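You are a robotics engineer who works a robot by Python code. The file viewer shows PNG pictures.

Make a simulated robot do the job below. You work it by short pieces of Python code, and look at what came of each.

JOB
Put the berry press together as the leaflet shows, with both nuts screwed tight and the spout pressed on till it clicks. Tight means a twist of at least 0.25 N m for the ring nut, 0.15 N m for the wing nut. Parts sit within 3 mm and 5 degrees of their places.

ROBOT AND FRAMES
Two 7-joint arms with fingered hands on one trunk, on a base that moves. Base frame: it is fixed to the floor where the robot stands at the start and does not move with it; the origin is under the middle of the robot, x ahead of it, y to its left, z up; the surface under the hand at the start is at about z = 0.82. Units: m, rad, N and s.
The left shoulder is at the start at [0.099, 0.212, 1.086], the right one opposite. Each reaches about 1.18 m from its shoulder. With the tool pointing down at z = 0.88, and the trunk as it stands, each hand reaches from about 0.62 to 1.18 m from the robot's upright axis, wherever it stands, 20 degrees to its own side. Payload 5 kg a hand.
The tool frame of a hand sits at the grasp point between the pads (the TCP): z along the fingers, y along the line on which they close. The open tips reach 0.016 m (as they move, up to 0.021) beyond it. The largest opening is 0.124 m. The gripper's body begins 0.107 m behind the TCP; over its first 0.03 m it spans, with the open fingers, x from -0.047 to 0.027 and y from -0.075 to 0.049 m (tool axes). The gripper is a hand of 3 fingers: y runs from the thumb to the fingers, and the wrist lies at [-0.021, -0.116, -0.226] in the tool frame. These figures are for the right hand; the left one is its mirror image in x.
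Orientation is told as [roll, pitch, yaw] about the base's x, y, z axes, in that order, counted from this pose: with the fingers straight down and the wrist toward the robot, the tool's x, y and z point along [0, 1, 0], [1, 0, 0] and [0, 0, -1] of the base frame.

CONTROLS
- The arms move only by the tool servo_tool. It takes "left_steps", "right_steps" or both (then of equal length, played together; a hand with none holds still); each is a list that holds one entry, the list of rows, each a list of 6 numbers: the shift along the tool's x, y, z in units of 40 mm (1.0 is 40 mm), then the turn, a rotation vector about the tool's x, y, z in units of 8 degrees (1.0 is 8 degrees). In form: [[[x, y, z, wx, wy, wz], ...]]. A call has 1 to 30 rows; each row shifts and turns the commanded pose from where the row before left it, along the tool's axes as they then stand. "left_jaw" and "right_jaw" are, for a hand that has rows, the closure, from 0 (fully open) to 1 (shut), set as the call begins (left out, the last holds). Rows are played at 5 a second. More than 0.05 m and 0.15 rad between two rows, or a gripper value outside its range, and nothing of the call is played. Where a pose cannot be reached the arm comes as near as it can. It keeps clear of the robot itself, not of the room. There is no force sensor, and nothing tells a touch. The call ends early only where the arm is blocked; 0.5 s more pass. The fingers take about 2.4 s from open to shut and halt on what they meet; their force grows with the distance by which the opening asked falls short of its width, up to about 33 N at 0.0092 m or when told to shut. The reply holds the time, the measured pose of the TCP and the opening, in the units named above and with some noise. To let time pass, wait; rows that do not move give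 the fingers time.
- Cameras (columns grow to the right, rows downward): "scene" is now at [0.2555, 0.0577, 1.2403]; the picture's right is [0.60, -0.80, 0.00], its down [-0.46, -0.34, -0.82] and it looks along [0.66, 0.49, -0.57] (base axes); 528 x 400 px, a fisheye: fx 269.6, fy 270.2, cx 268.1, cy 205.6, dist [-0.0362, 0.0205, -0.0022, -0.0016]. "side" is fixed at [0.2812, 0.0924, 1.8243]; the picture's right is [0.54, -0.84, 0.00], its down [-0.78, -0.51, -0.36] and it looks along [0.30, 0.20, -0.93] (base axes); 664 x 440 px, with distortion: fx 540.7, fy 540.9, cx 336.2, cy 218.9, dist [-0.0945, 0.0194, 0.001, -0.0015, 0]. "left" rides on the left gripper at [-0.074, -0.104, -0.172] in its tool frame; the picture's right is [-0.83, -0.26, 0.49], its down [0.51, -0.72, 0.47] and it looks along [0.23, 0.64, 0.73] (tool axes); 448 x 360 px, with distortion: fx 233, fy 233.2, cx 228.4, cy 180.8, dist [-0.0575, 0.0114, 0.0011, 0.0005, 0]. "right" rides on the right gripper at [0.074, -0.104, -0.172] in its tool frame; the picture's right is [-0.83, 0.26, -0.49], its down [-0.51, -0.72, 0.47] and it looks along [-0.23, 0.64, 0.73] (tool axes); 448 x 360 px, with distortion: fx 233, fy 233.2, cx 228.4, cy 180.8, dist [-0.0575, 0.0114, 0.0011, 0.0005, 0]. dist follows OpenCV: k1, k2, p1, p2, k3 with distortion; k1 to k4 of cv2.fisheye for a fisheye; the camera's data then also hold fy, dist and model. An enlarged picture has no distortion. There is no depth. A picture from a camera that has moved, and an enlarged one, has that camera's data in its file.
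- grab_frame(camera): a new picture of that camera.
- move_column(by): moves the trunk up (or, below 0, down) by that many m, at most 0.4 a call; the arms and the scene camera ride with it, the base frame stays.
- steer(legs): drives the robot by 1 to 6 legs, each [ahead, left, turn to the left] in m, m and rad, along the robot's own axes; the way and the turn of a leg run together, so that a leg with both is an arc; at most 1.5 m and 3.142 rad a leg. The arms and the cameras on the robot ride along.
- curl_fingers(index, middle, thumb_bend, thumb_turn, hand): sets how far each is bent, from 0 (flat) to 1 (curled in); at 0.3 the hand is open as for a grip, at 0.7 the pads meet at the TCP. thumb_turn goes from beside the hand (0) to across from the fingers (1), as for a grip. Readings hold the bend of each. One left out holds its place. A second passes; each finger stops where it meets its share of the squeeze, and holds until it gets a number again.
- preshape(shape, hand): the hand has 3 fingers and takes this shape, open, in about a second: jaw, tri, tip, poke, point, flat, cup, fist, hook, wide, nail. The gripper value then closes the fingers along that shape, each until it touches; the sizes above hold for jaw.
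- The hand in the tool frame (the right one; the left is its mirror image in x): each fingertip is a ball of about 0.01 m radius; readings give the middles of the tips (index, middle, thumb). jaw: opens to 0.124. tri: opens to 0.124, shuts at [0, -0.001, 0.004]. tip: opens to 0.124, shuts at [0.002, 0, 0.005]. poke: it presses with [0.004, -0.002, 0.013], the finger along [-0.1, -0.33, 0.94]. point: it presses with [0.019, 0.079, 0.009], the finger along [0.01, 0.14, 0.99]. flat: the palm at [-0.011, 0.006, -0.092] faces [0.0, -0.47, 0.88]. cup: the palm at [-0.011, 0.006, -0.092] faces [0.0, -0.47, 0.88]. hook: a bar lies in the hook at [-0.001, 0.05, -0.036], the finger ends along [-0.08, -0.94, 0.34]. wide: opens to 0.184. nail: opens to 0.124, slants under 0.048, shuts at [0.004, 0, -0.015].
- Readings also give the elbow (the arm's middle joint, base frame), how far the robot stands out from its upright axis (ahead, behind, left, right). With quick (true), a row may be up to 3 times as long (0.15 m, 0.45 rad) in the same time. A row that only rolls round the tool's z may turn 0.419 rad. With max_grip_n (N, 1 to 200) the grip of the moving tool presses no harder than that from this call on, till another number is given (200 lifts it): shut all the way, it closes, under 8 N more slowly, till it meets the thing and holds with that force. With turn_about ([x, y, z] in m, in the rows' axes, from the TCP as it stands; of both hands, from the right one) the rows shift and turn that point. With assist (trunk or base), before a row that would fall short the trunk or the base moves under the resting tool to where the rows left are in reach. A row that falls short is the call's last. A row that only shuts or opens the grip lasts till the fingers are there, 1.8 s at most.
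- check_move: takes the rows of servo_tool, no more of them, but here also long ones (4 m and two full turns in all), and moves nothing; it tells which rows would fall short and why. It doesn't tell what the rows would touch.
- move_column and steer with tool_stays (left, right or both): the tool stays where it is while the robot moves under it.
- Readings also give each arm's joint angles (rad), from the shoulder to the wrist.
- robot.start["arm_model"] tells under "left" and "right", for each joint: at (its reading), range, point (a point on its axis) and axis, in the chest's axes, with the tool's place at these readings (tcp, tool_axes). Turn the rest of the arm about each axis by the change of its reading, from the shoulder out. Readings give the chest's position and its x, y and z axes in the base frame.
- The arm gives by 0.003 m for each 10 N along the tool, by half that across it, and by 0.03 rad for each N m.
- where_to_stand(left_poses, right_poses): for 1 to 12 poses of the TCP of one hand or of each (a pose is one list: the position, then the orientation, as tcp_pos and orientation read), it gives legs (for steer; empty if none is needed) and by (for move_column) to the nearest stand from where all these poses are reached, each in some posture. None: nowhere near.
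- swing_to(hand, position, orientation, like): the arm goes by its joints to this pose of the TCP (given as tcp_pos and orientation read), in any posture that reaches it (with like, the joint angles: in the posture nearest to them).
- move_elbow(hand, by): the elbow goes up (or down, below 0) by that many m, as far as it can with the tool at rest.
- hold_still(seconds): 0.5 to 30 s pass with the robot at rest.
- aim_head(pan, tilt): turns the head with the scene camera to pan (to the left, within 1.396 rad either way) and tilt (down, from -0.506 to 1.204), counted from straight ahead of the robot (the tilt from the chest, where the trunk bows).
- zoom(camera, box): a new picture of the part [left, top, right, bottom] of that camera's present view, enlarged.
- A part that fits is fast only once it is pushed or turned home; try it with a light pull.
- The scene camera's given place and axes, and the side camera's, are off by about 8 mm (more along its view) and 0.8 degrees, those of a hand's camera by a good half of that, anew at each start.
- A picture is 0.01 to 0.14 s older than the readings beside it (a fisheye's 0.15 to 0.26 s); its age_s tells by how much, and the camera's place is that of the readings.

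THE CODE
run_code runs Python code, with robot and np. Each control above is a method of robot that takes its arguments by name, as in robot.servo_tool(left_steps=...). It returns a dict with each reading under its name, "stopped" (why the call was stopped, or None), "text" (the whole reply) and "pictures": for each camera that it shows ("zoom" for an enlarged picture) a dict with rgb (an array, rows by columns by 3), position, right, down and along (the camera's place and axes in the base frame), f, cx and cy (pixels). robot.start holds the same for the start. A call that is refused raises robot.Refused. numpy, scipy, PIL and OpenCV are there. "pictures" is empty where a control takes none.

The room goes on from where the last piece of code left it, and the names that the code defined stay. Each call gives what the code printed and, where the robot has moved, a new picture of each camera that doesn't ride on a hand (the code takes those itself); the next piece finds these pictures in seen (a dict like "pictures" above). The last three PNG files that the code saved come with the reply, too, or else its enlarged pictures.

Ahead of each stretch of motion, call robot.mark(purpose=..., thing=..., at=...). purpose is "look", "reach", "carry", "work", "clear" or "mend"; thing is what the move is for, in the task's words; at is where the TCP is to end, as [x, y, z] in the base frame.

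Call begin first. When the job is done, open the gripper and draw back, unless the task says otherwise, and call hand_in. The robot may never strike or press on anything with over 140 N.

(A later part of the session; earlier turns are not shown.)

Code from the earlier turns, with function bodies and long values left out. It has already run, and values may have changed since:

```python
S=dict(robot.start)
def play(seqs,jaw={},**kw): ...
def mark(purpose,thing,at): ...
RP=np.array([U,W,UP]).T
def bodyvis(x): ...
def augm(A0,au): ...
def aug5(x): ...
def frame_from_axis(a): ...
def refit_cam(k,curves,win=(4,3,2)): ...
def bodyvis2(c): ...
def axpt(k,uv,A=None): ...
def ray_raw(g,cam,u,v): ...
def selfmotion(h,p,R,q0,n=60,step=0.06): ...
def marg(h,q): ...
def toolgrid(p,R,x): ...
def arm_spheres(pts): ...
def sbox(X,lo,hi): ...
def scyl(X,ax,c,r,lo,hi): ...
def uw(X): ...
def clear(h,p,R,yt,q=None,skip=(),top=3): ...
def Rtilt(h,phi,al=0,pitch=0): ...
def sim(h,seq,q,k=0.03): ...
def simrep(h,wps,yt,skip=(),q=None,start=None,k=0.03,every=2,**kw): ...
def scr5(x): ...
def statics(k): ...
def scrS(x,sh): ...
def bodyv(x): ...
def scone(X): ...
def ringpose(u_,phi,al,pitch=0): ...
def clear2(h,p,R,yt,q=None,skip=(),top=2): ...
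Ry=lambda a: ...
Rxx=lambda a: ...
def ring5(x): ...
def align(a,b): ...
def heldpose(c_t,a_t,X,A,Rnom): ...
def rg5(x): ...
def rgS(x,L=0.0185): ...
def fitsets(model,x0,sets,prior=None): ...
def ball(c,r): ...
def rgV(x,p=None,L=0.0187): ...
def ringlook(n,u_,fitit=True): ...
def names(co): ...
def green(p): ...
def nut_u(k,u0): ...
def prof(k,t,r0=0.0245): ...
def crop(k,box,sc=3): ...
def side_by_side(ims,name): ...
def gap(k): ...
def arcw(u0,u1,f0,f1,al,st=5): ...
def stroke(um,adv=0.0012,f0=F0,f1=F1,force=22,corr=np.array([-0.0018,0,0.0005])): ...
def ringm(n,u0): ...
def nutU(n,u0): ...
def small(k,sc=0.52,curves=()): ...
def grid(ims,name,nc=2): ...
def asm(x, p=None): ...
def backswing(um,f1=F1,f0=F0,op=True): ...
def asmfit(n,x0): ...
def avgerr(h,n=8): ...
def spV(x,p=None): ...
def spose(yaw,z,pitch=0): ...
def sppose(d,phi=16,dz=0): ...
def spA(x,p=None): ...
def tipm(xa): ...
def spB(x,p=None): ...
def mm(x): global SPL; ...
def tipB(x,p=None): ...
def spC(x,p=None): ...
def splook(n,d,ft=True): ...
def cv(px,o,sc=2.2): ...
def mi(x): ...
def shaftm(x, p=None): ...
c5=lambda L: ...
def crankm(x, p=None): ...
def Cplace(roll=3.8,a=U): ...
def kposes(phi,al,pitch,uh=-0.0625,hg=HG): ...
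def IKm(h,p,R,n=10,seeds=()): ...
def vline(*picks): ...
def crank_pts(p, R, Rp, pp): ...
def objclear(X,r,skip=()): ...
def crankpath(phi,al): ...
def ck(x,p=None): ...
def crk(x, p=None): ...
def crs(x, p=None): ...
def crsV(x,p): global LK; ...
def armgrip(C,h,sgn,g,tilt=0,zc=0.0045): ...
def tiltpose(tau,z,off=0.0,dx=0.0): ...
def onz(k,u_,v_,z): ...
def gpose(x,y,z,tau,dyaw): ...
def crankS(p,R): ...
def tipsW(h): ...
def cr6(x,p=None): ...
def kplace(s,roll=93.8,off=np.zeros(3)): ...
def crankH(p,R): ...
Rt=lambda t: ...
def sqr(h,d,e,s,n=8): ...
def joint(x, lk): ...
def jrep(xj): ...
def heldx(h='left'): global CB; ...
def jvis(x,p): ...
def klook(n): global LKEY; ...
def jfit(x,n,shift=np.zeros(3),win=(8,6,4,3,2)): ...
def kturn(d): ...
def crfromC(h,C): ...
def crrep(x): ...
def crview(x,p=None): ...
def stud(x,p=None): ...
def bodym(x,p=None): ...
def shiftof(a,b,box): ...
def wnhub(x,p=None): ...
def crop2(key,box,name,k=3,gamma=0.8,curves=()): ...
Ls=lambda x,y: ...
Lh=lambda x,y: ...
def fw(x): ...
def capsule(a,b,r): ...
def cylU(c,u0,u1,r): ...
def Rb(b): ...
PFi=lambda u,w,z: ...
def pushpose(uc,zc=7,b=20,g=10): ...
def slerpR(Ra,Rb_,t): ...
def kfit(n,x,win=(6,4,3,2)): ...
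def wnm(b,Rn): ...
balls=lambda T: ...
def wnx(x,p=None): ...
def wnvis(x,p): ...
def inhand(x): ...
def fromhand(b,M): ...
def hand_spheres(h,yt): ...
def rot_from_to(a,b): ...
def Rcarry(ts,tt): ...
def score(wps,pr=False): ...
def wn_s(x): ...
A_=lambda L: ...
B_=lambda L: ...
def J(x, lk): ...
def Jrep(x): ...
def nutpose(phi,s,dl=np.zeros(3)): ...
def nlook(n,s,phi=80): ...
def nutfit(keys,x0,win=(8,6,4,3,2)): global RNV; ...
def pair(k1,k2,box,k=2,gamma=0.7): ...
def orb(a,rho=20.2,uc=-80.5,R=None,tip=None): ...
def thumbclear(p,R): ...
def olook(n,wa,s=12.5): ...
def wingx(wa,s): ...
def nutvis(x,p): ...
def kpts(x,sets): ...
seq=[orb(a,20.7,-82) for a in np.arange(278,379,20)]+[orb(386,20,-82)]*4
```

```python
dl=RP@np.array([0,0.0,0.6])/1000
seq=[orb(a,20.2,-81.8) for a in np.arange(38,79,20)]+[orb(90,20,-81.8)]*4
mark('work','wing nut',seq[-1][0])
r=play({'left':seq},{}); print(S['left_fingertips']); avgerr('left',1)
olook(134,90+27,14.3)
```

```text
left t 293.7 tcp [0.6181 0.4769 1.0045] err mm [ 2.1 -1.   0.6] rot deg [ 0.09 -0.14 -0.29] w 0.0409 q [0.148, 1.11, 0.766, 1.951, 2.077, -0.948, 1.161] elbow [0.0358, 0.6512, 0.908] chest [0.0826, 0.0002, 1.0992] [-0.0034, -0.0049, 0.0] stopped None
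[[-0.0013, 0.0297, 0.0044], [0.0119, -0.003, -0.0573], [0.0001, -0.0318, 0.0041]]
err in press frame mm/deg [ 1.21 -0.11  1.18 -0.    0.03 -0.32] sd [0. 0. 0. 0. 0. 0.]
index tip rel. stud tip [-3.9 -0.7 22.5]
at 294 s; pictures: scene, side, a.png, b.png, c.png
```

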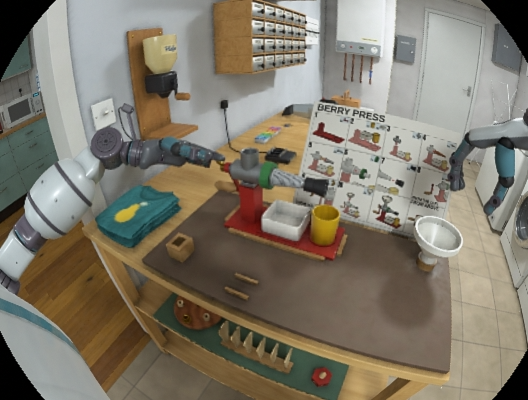

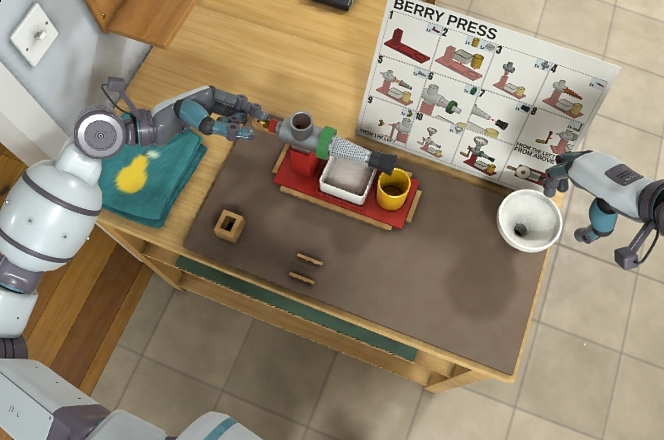

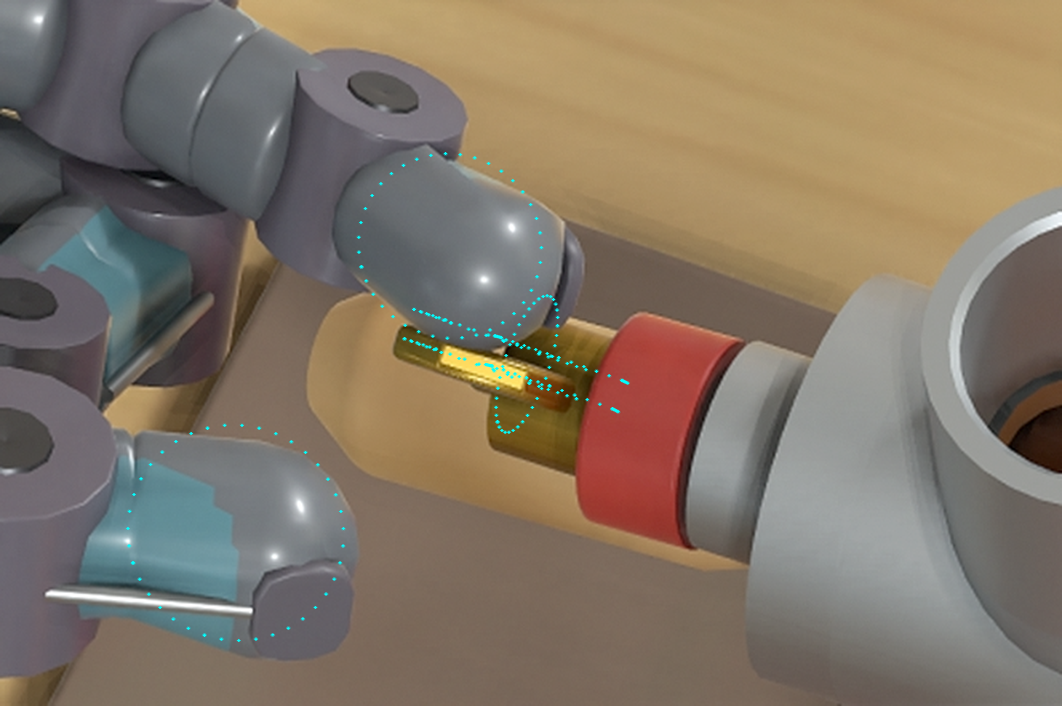

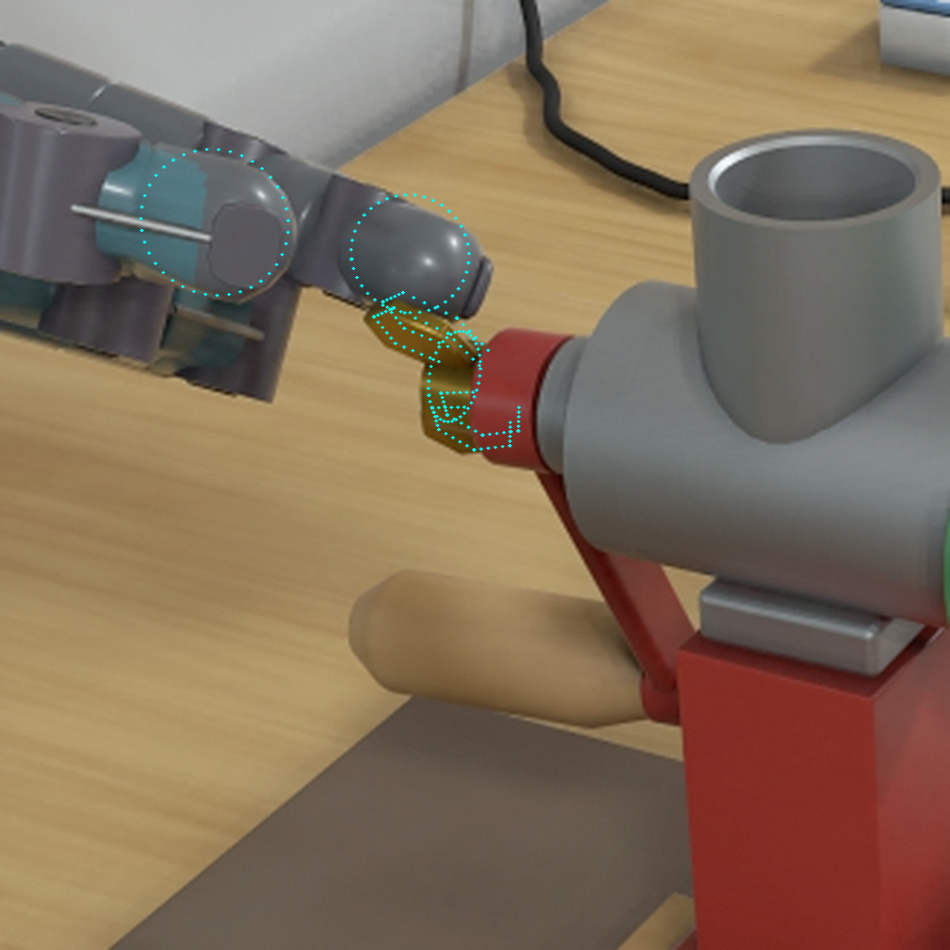

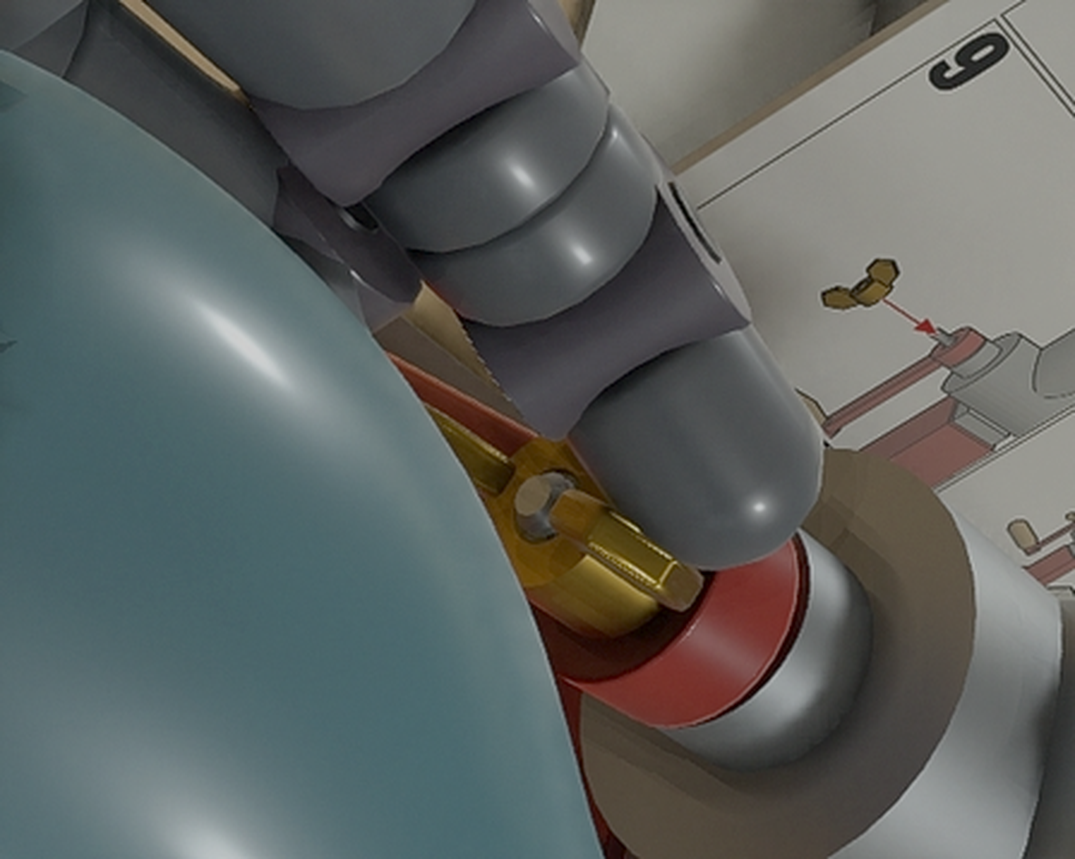

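```python
dl=RP@np.array([0,0.0,0.0])/1000
seq=[orb(a,20.5,-81.8) for a in np.arange(102,163,20)]+[orb(176,20.5,-81.8)]*4
mark('work','wing nut',seq[-1][0])
r=play({'left':seq},{}); print(S['left_fingertips']); avgerr('left',1)
olook(135,176+27,14.3)
```

```text
left t 295.4 tcp [0.5972 0.473  0.9861] err mm [ 1.3 -1.1  1.4] rot deg [ 0.09 -0.14 -0.17] w 0.0404 q [0.099, 1.056, 0.805, 1.991, 2.061, -0.956, 1.147] elbow [0.0108, 0.6406, 0.8896] chest [0.0825, -0.0007, 1.0985] [-0.0034, -0.0049, 0.0] stopped None
[[-0.0013, 0.0297, 0.0044], [0.0119, -0.003, -0.0573], [0.0001, -0.0318, 0.0041]]
err in press frame mm/deg [ 1.08 -0.19  1.28  0.06  0.11 -0.15] sd [0. 0. 0. 0. 0. 0.]
index tip rel. stud tip [ -4.1 -21.6   3.8]
at 295 s; pictures: scene, side, a.png, b.png, c.png
```

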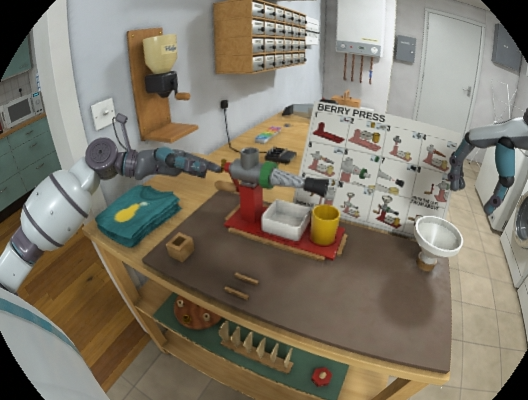

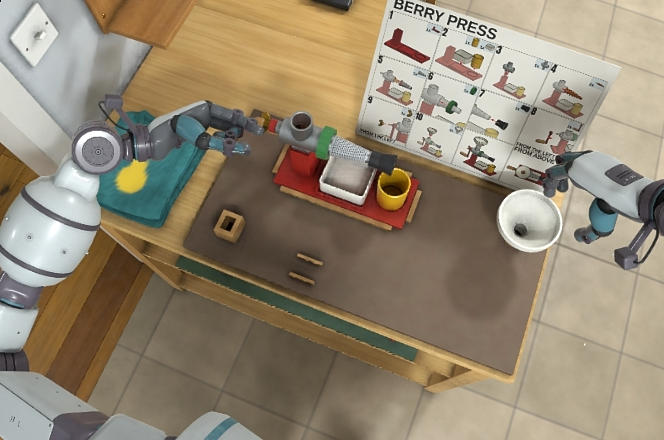

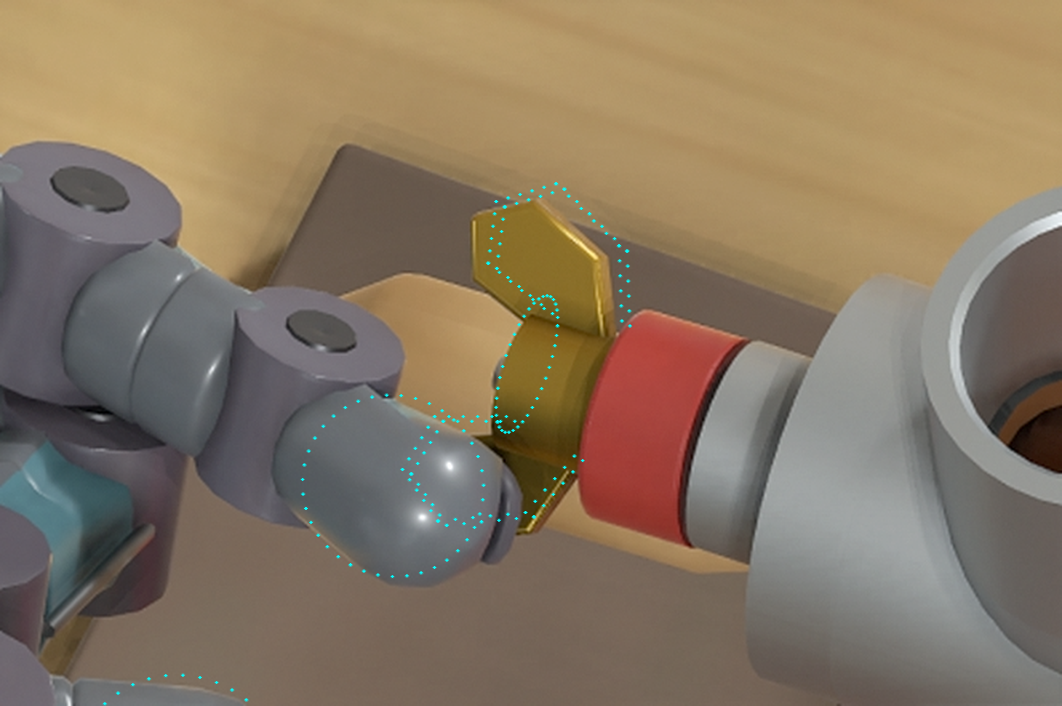

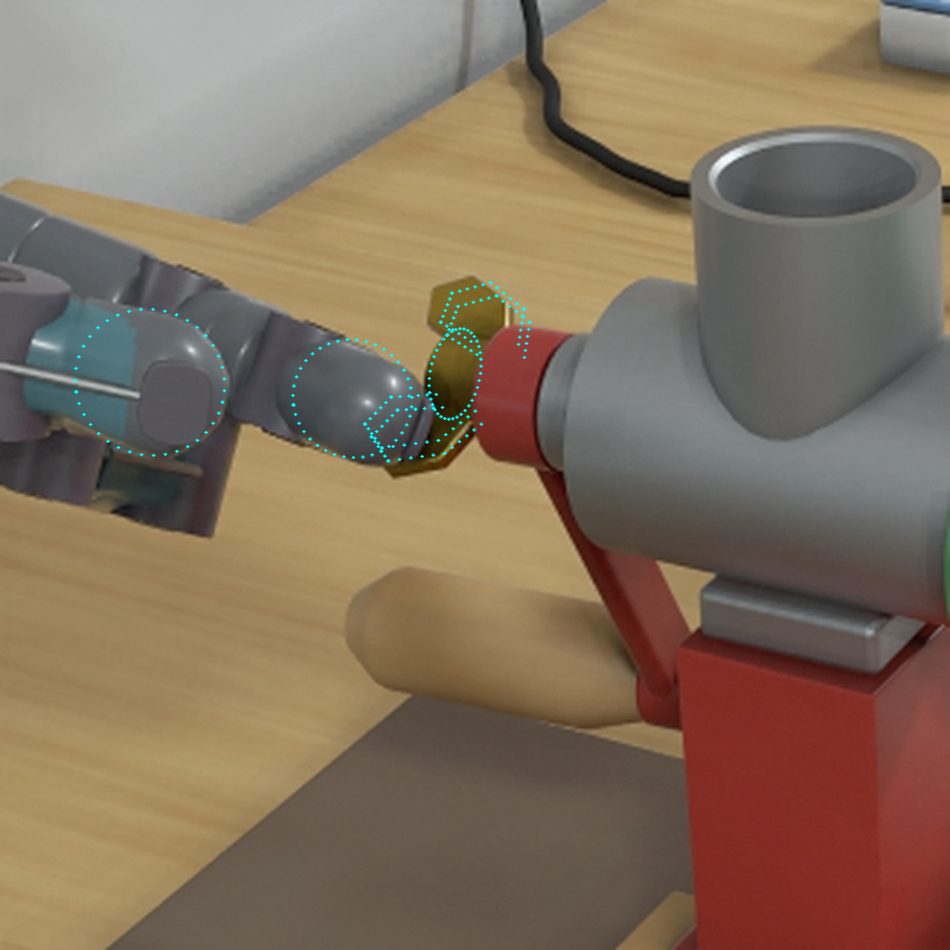

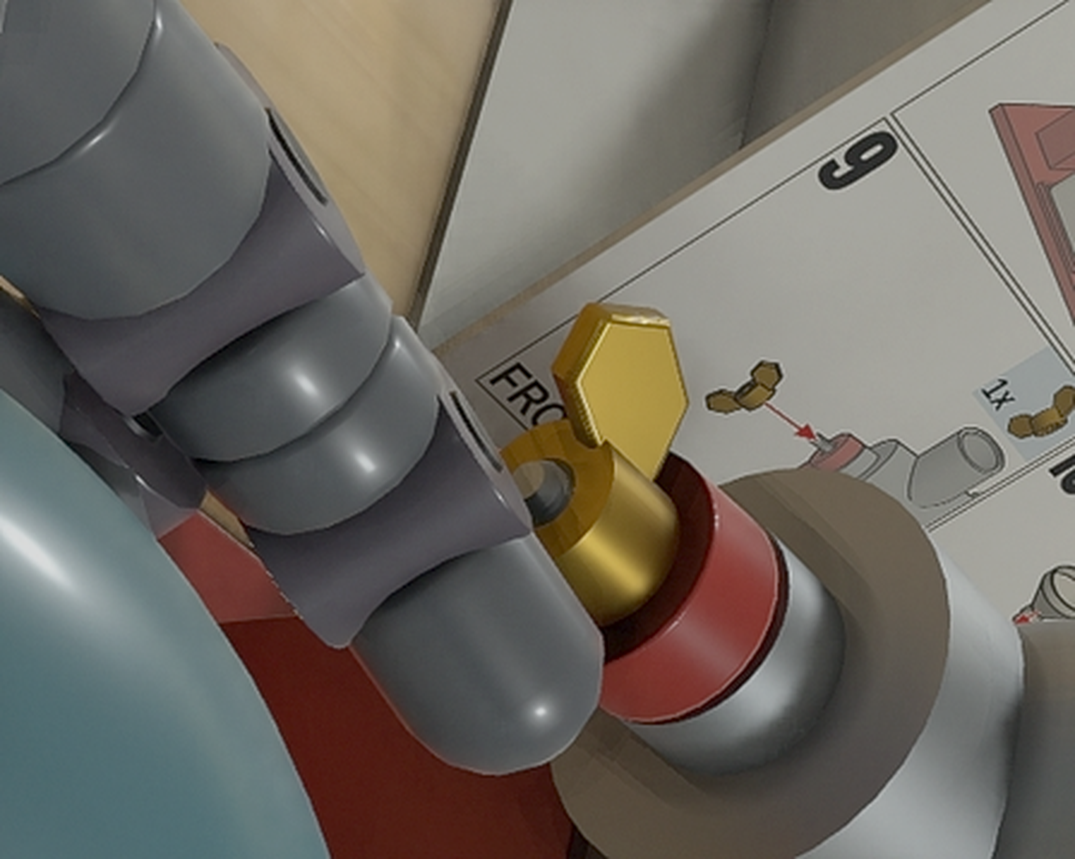

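```python
dl=RP@np.array([0,0.5,0.3])/1000
seq=[orb(a,20.7,-81.6) for a in np.arange(188,289,20)]+[orb(296,20.2,-81.6)]*4
mark('work','wing nut',seq[-1][0])
r=play({'left':seq},{}); print(S['left_fingertips']); avgerr('left',1)
olook(136,296+22,14.5)
```

```text
left t 298.0 tcp [0.6253 0.478  0.9665] err mm [ 0.1 -1.5  1.1] rot deg [ 0.06 -0.03 -0.29] w 0.0448 q [0.161, 1.093, 0.693, 1.925, 2.079, -0.918, 1.093] elbow [0.0328, 0.6453, 0.8971] chest [0.0828, -0.0007, 1.0985] [-0.0034, -0.0049, 0.0] stopped None
[[-0.0006, 0.0317, 0.0055], [0.0119, -0.003, -0.0573], [0.0001, -0.0318, 0.0041]]
err in press frame mm/deg [ 1.25 -1.27  0.24 -0.09  0.09 -0.31] sd [0. 0. 0. 0. 0. 0.]
index tip rel. stud tip [ -2.7   8.5 -17.8]
at 298 s; pictures: scene, side, a.png, b.png, c.png
```

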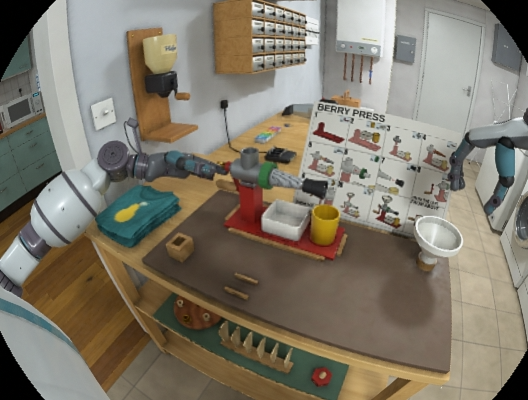

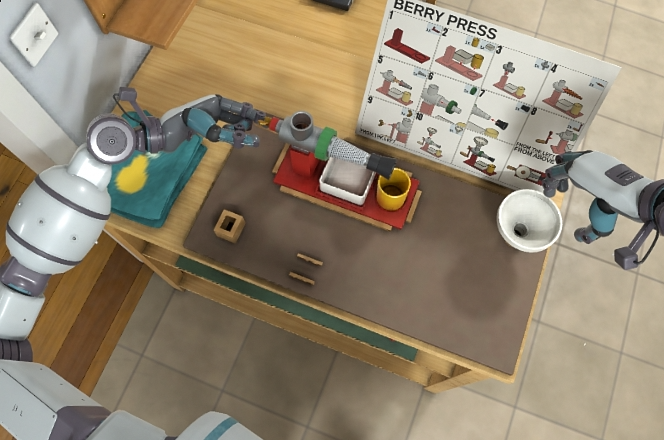

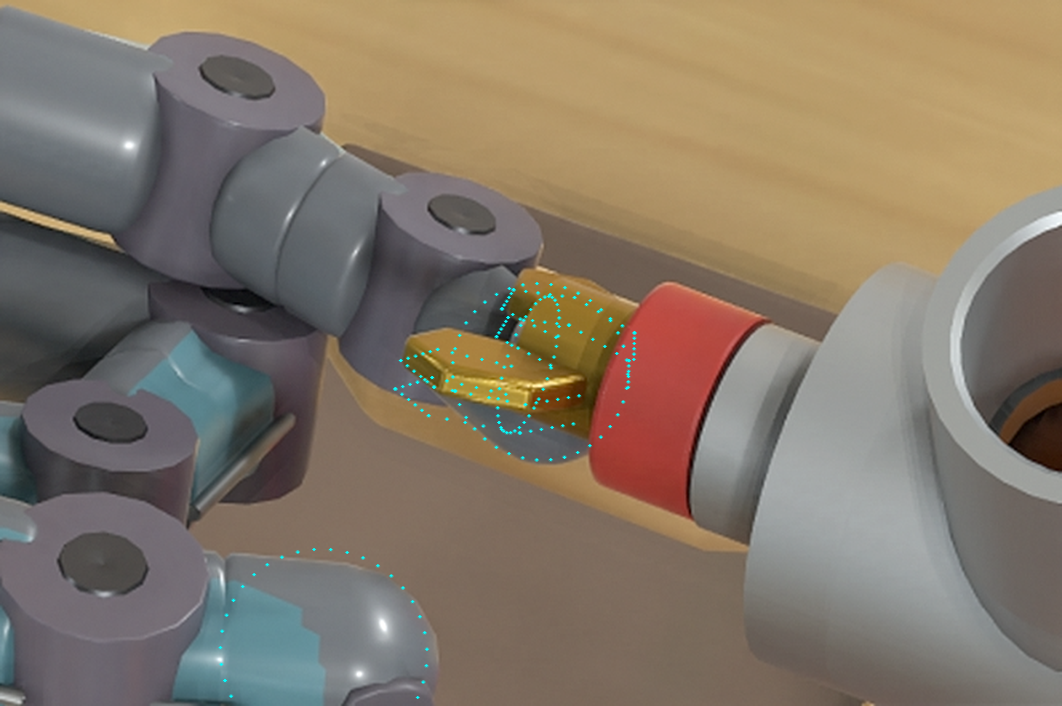

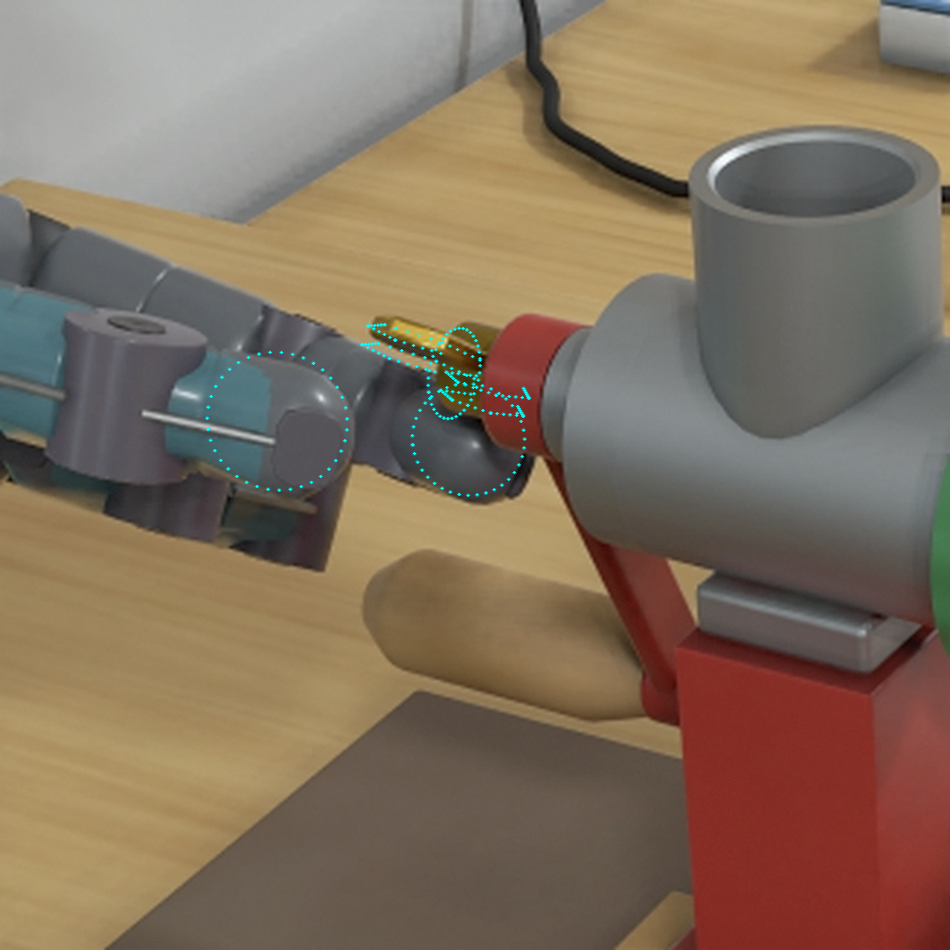

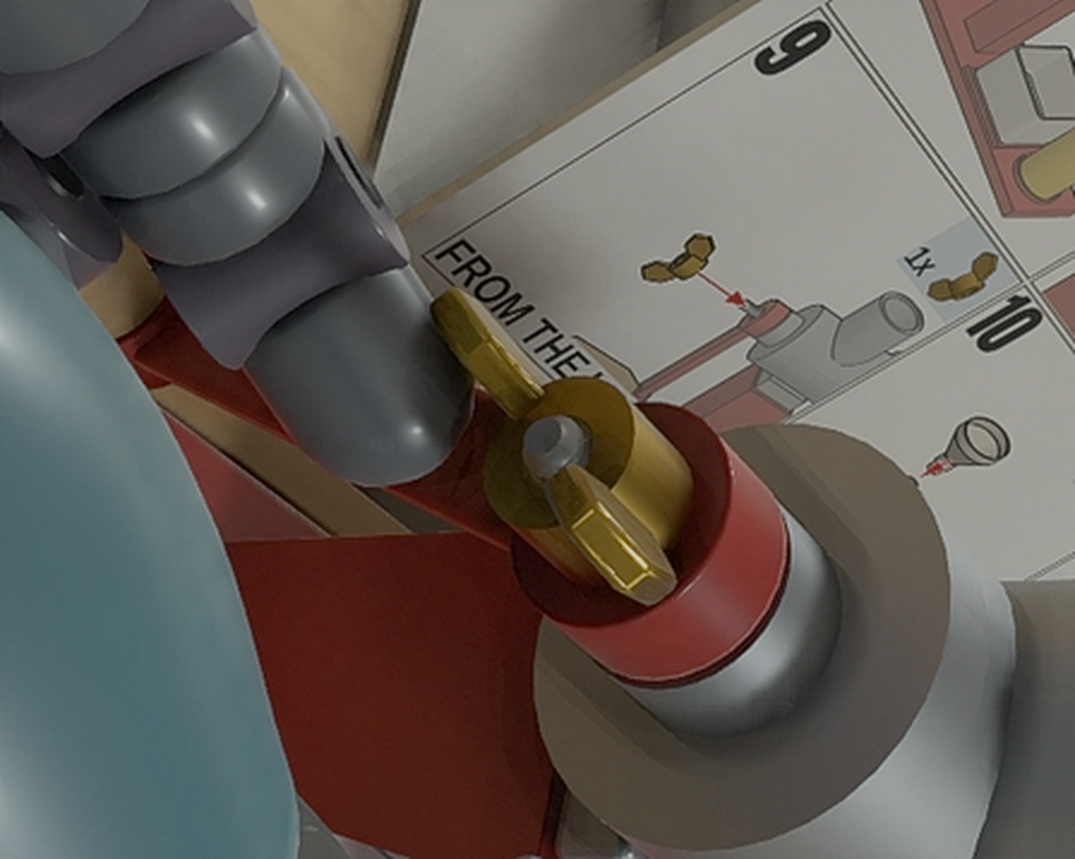

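```python
dl=RP@np.array([0,0.5,0.8])/1000
seq=[orb(a,20.3,-81.3) for a in np.arange(308,369,20)]+[orb(382,20,-81.3)]*4
mark('work','wing nut',seq[-1][0])
r=play({'left':seq},{}); print(S['left_fingertips']); avgerr('left',1)
olook(137,382+22,14.5)
```

```text
left t 299.8 tcp [0.6353 0.4809 0.9927] err mm [ 0.5 -0.1  1.1] rot deg [ 0.06 -0.03 -0.17] w 0.0423 q [0.187, 1.136, 0.695, 1.911, 2.091, -0.92, 1.127] elbow [0.0491, 0.6545, 0.9155] chest [0.083, -0.0006, 1.0985] [-0.0034, -0.0049, 0.0] stopped None
[[-0.0006, 0.0317, 0.0055], [0.0119, -0.003, -0.0573], [0.0001, -0.0318, 0.0041]]
err in press frame mm/deg [ 2.26  0.41  1.15 -0.06 -0.02 -0.15] sd [0. 0. 0. 0. 0. 0.]
index tip rel. stud tip [-2.6 19.4  8.8]
at 300 s; pictures: scene, side, a.png, b.png, c.png
```

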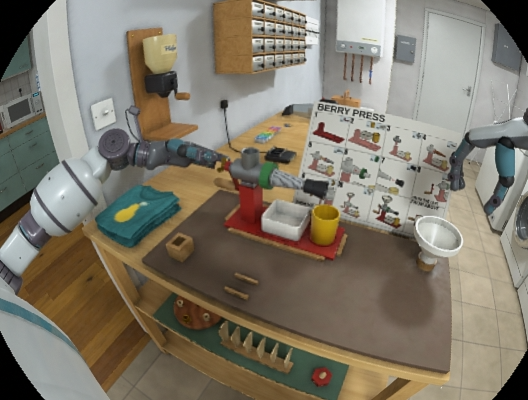

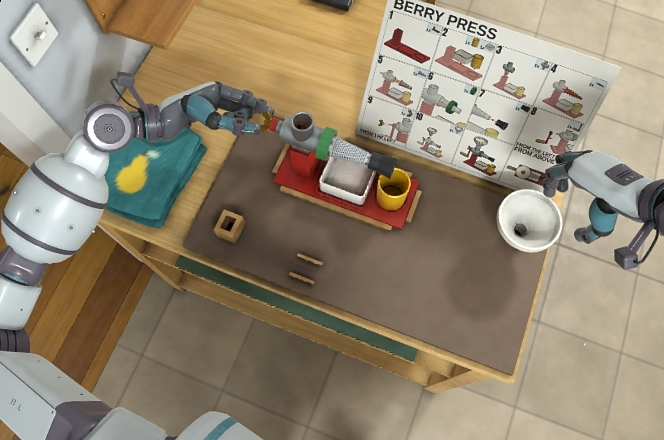

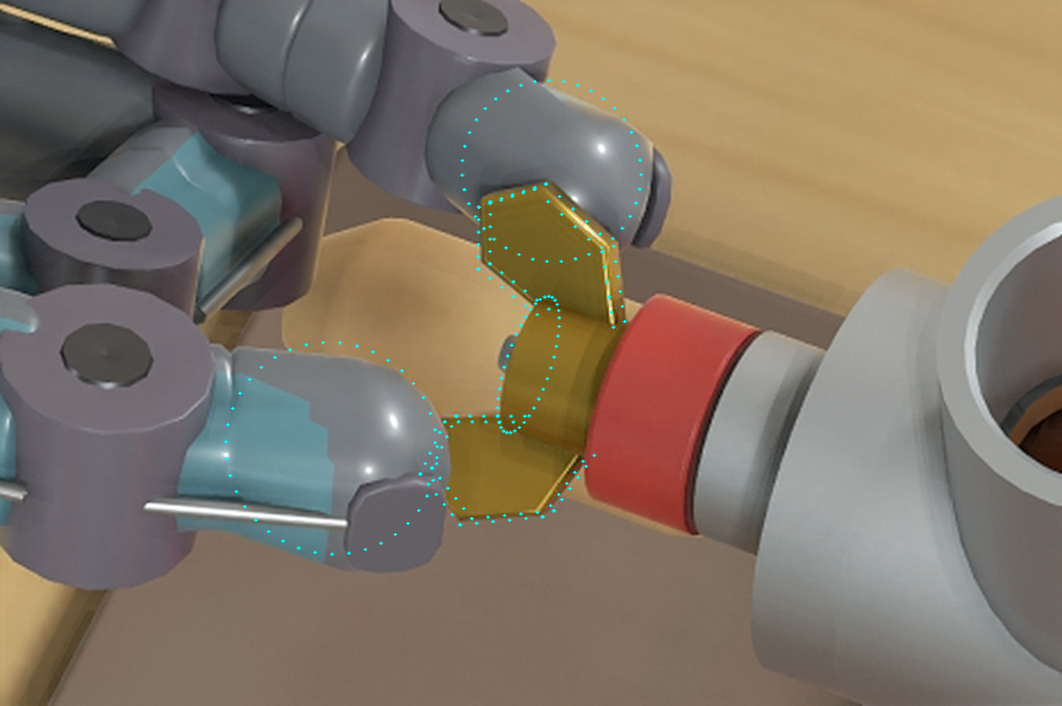

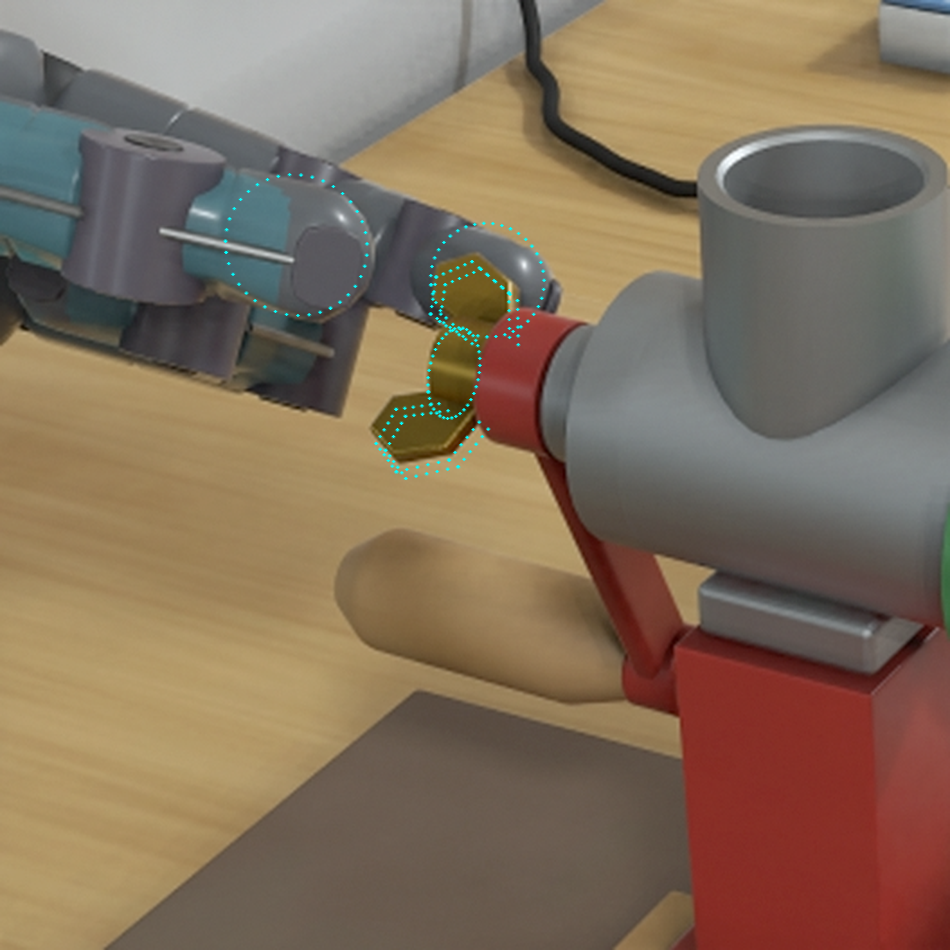

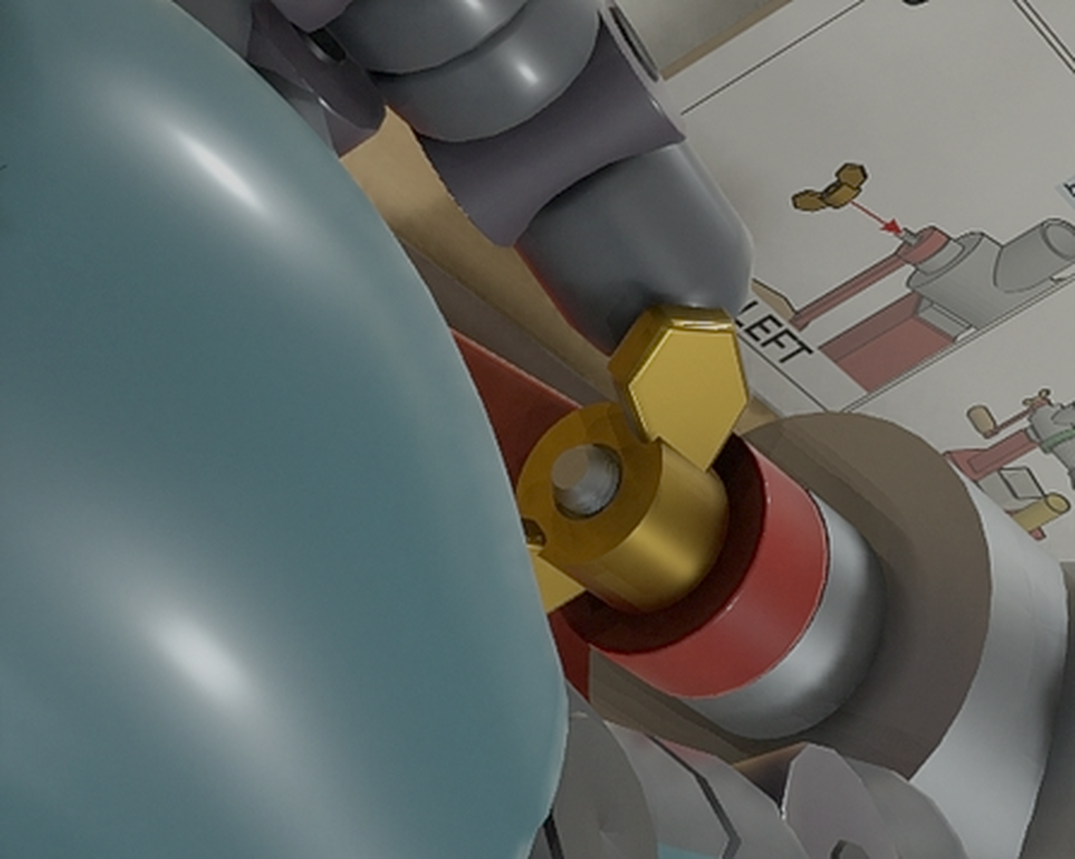

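```python
dl=RP@np.array([0,0.0,0.8])/1000
seq=[orb(a,20,-81.3) for a in (32,46,58)]+[orb(64,20,-81.3)]*4
mark('work','wing nut',seq[-1][0])
r=play({'left':seq},{}); print(S['left_fingertips']); avgerr('left',1)
olook(138,64+26,14.5)
```

```text
left t 301.4 tcp [0.6264 0.4778 1.0016] err mm [ 1.7 -1.3 -0.5] rot deg [ 0.06 -0.03 -0.17] w 0.0427 q [0.155, 1.127, 0.745, 1.937, 2.087, -0.93, 1.15] elbow [0.0393, 0.6535, 0.9134] chest [0.0826, -0.0, 1.0985] [-0.0034, -0.0049, 0.0] stopped None
[[-0.001, 0.0302, 0.005], [0.0119, -0.003, -0.0573], [0.0001, -0.0318, 0.0041]]
err in press frame mm/deg [ 2.88  0.06 -1.41 -0.07  0.11 -0.25] sd [0. 0. 0. 0. 0. 0.]
index tip rel. stud tip [-2.   8.2 18.3]
at 302 s; pictures: scene, side, a.png, b.png, c.png
```

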